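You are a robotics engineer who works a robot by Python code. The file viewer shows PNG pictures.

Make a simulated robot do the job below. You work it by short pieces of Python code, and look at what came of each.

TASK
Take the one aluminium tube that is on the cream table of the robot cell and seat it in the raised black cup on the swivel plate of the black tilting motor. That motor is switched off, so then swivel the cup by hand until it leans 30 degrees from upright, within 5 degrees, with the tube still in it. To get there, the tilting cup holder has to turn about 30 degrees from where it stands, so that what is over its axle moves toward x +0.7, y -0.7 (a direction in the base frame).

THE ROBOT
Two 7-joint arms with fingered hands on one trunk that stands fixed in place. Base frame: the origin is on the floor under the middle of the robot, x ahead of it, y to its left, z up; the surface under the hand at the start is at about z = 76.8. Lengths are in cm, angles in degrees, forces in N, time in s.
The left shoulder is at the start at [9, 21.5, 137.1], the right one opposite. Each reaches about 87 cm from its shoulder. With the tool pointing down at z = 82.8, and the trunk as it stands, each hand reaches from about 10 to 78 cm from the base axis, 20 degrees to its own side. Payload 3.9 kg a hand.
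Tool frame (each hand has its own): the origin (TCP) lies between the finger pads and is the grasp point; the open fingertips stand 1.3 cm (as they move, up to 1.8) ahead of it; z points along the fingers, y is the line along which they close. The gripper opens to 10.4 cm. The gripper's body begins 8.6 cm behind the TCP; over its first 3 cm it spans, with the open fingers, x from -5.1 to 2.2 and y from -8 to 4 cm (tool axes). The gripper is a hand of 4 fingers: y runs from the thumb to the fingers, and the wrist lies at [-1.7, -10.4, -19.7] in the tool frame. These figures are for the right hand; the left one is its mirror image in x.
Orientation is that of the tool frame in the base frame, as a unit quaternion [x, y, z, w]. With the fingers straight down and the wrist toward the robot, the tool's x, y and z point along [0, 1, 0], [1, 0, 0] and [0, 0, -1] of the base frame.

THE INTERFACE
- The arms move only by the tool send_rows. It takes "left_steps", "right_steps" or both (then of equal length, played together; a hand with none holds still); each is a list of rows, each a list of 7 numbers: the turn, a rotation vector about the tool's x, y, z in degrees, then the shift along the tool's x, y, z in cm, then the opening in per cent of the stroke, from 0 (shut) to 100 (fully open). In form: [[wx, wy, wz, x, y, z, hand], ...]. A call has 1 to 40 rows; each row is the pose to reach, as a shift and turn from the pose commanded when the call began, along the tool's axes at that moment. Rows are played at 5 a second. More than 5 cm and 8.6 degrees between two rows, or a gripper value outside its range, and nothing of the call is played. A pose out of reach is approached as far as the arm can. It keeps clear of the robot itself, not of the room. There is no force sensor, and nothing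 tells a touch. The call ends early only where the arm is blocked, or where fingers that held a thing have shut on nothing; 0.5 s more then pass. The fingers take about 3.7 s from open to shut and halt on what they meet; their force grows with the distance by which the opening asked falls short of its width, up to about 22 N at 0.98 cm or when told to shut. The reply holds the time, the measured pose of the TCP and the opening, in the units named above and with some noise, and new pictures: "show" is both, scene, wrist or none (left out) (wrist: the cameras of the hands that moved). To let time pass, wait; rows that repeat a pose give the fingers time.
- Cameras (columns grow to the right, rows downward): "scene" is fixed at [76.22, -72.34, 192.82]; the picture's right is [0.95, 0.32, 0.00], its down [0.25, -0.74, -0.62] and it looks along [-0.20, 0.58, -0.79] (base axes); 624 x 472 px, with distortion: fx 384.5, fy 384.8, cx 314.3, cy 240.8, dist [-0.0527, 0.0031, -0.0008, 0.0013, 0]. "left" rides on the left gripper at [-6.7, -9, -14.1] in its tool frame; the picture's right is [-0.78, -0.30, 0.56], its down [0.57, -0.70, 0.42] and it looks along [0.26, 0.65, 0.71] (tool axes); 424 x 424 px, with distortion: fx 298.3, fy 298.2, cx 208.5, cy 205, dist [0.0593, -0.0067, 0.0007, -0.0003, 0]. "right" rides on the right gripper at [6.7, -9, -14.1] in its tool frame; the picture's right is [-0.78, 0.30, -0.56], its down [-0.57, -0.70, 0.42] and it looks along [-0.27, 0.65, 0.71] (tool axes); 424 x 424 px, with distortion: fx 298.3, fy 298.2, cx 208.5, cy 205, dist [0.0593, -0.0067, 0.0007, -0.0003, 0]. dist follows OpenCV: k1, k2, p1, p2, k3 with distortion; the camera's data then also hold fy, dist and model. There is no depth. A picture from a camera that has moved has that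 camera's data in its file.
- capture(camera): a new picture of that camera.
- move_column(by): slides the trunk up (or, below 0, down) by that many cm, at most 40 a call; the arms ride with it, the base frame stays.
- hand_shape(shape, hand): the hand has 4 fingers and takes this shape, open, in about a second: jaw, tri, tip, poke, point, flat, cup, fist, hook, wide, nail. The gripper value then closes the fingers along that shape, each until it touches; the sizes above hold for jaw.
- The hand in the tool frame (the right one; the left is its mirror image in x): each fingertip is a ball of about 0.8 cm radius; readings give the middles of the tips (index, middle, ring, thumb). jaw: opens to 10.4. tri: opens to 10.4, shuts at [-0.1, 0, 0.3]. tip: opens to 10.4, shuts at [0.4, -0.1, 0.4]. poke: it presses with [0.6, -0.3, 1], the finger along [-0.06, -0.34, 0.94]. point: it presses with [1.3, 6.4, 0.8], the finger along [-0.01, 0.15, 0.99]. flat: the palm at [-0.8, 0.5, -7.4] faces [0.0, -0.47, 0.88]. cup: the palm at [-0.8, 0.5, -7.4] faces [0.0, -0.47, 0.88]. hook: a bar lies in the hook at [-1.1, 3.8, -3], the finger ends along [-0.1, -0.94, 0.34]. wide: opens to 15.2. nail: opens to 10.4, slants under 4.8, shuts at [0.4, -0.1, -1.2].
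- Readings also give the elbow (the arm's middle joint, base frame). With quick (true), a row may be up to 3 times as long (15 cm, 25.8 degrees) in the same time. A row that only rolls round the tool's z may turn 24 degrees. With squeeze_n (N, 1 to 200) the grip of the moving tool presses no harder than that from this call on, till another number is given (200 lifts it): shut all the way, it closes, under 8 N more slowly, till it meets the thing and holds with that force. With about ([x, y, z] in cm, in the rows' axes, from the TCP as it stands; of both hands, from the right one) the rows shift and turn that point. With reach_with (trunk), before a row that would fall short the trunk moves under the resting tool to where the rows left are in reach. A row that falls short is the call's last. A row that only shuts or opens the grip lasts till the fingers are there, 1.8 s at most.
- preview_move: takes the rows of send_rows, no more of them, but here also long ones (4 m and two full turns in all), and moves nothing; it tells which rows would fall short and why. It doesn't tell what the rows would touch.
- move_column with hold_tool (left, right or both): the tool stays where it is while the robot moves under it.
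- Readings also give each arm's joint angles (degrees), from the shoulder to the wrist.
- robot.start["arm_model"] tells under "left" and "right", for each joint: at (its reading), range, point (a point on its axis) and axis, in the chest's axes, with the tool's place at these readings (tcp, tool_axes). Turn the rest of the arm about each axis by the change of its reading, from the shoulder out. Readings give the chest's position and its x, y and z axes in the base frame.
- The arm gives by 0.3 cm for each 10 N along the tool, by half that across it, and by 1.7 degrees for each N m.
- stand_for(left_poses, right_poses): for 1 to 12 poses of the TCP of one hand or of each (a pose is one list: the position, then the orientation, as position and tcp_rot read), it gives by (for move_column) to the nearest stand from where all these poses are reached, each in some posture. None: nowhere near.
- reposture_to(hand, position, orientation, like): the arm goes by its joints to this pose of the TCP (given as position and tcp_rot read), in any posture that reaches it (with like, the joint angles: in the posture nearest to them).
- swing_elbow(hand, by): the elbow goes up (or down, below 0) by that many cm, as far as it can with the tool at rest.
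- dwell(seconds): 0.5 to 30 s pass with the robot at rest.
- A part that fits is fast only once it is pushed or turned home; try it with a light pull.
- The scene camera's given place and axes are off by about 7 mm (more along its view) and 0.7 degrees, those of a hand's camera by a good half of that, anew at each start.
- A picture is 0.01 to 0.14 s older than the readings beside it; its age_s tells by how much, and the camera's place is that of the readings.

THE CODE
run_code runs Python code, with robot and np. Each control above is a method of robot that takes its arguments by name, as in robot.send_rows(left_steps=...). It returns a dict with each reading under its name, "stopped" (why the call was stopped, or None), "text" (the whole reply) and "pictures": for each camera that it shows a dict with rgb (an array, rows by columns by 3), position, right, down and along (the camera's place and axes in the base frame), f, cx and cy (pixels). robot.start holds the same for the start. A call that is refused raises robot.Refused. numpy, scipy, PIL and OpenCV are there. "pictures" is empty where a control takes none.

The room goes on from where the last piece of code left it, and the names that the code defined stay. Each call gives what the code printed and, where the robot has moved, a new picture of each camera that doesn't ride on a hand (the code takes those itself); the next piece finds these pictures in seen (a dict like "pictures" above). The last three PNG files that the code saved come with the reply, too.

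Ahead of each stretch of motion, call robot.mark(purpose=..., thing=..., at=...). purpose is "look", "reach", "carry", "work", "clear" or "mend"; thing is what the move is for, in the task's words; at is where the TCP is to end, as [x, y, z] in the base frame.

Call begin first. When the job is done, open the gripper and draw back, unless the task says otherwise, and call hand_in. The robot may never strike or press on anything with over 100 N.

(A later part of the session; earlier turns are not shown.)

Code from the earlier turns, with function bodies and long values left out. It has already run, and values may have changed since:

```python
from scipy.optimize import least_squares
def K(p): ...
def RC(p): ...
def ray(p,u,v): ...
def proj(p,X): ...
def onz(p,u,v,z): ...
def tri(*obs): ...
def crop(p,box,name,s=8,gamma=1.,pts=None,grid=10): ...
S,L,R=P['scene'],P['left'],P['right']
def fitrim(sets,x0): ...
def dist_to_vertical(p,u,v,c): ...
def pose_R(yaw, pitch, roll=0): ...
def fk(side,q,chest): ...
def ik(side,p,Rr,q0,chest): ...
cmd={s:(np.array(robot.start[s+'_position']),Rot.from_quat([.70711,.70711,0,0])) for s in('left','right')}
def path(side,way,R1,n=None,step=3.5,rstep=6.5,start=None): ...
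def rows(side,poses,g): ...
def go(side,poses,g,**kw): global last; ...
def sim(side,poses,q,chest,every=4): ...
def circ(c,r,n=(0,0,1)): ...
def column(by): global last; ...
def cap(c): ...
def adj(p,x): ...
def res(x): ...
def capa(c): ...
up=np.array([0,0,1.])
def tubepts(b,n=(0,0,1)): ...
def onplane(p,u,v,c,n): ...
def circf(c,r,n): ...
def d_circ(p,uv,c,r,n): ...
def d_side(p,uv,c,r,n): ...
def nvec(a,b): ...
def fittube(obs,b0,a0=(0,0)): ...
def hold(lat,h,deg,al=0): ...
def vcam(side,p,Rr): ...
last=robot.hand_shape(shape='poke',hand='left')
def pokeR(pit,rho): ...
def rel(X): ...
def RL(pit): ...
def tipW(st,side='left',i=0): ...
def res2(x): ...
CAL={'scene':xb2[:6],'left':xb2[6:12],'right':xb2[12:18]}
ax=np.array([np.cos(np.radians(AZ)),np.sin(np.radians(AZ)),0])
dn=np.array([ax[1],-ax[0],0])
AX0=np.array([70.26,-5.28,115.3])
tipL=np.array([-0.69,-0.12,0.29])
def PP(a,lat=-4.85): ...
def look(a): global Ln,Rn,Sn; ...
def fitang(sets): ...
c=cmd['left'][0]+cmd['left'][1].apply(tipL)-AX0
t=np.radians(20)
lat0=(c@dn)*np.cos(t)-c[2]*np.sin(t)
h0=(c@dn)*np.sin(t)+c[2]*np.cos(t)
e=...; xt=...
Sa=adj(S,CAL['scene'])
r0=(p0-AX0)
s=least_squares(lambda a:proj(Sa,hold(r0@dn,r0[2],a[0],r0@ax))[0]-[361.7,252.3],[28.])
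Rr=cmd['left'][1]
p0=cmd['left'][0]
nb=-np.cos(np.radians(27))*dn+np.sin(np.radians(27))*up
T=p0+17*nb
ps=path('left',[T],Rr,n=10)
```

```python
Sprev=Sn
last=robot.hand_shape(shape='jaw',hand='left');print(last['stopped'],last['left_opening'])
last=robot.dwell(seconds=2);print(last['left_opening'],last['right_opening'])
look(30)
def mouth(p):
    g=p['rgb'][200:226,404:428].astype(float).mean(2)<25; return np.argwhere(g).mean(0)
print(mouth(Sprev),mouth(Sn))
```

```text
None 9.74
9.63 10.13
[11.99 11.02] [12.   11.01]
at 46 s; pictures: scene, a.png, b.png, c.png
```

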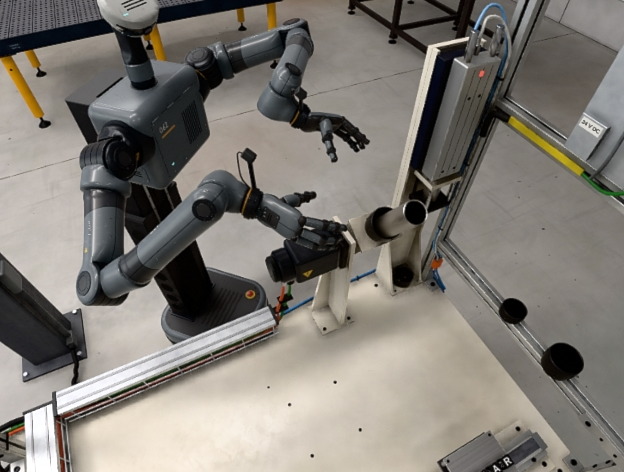

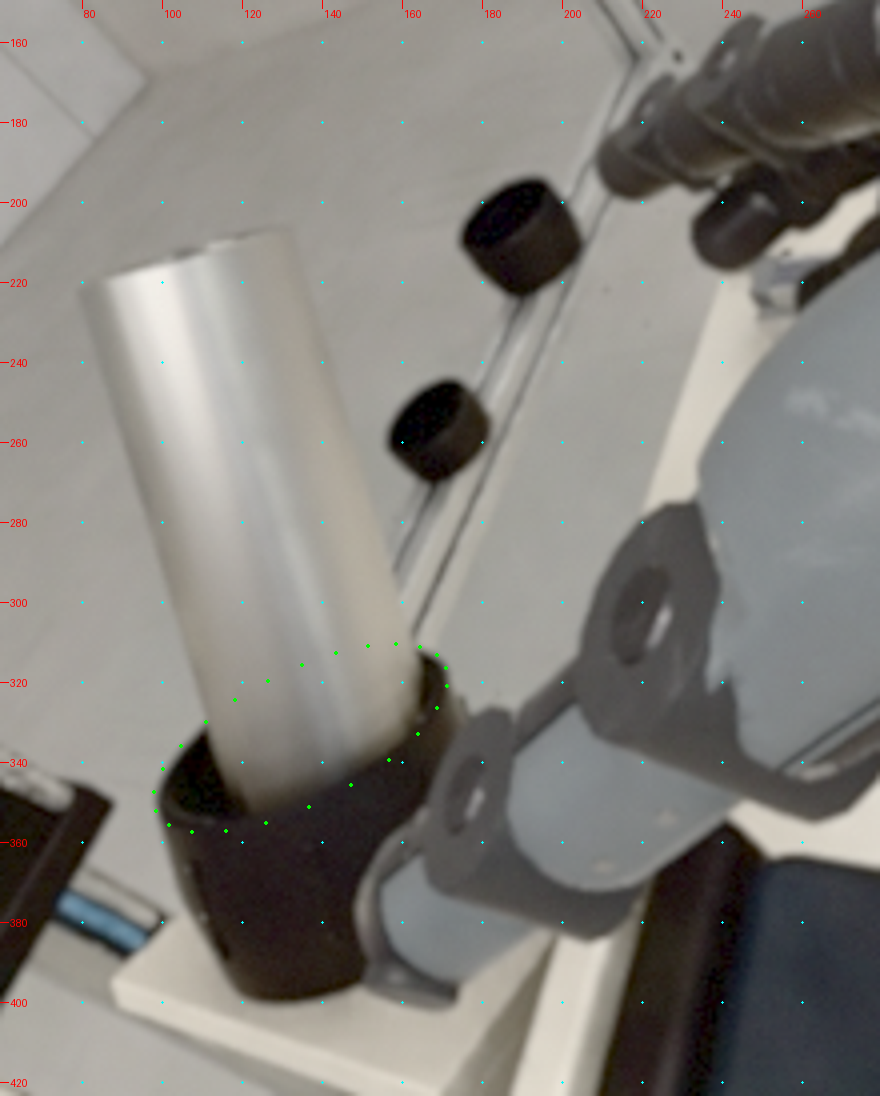

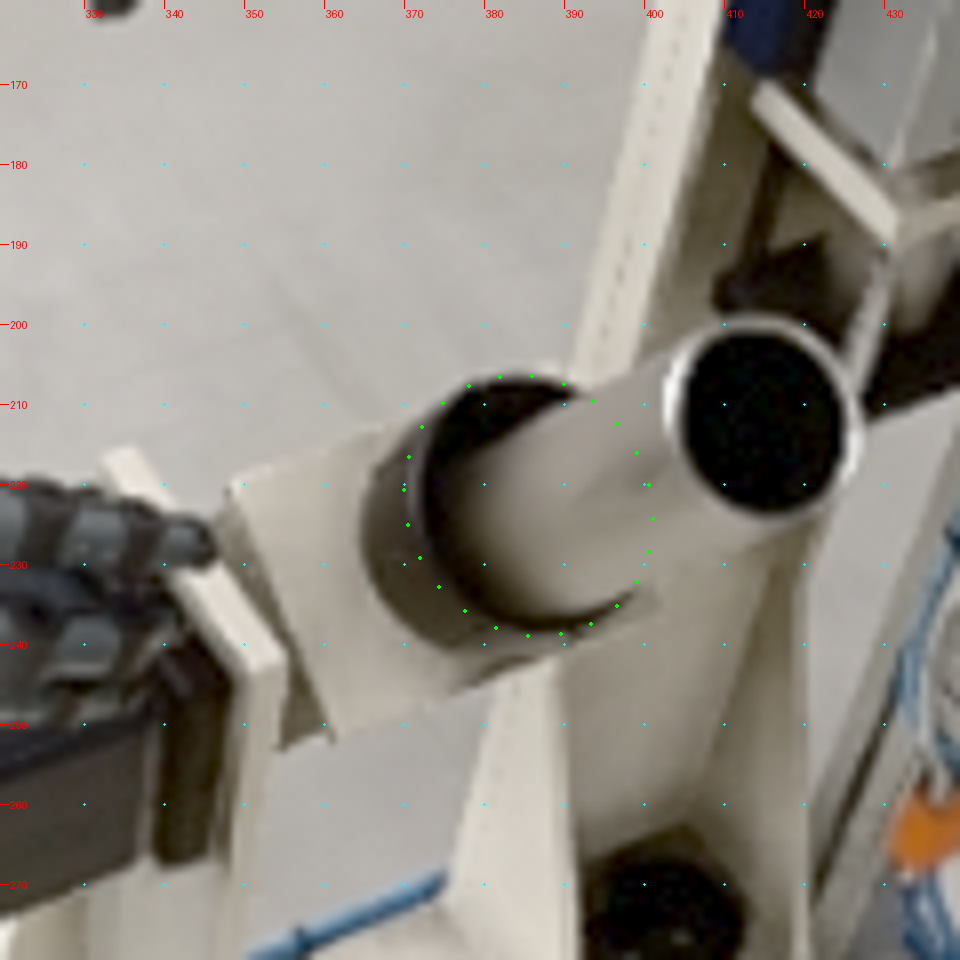

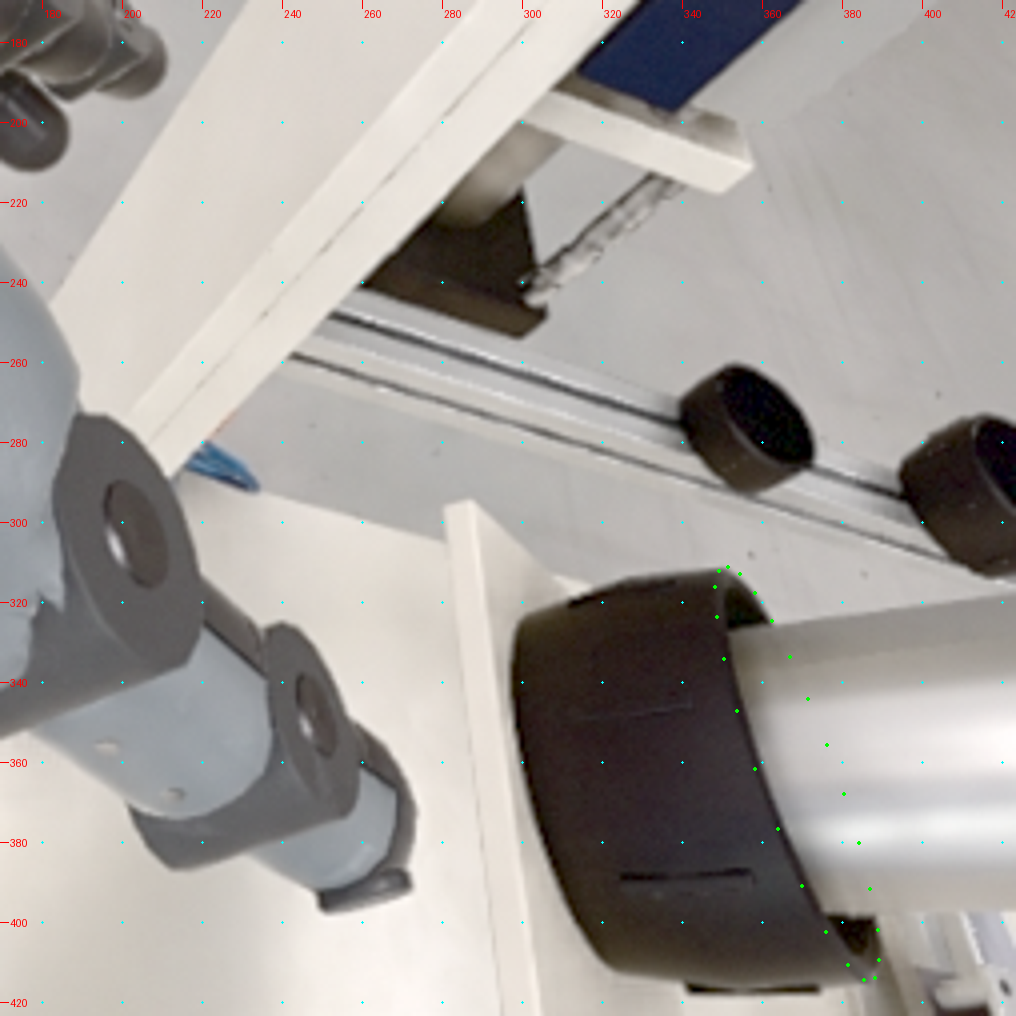

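Request:
hand_in()

```text
Handed in.
```

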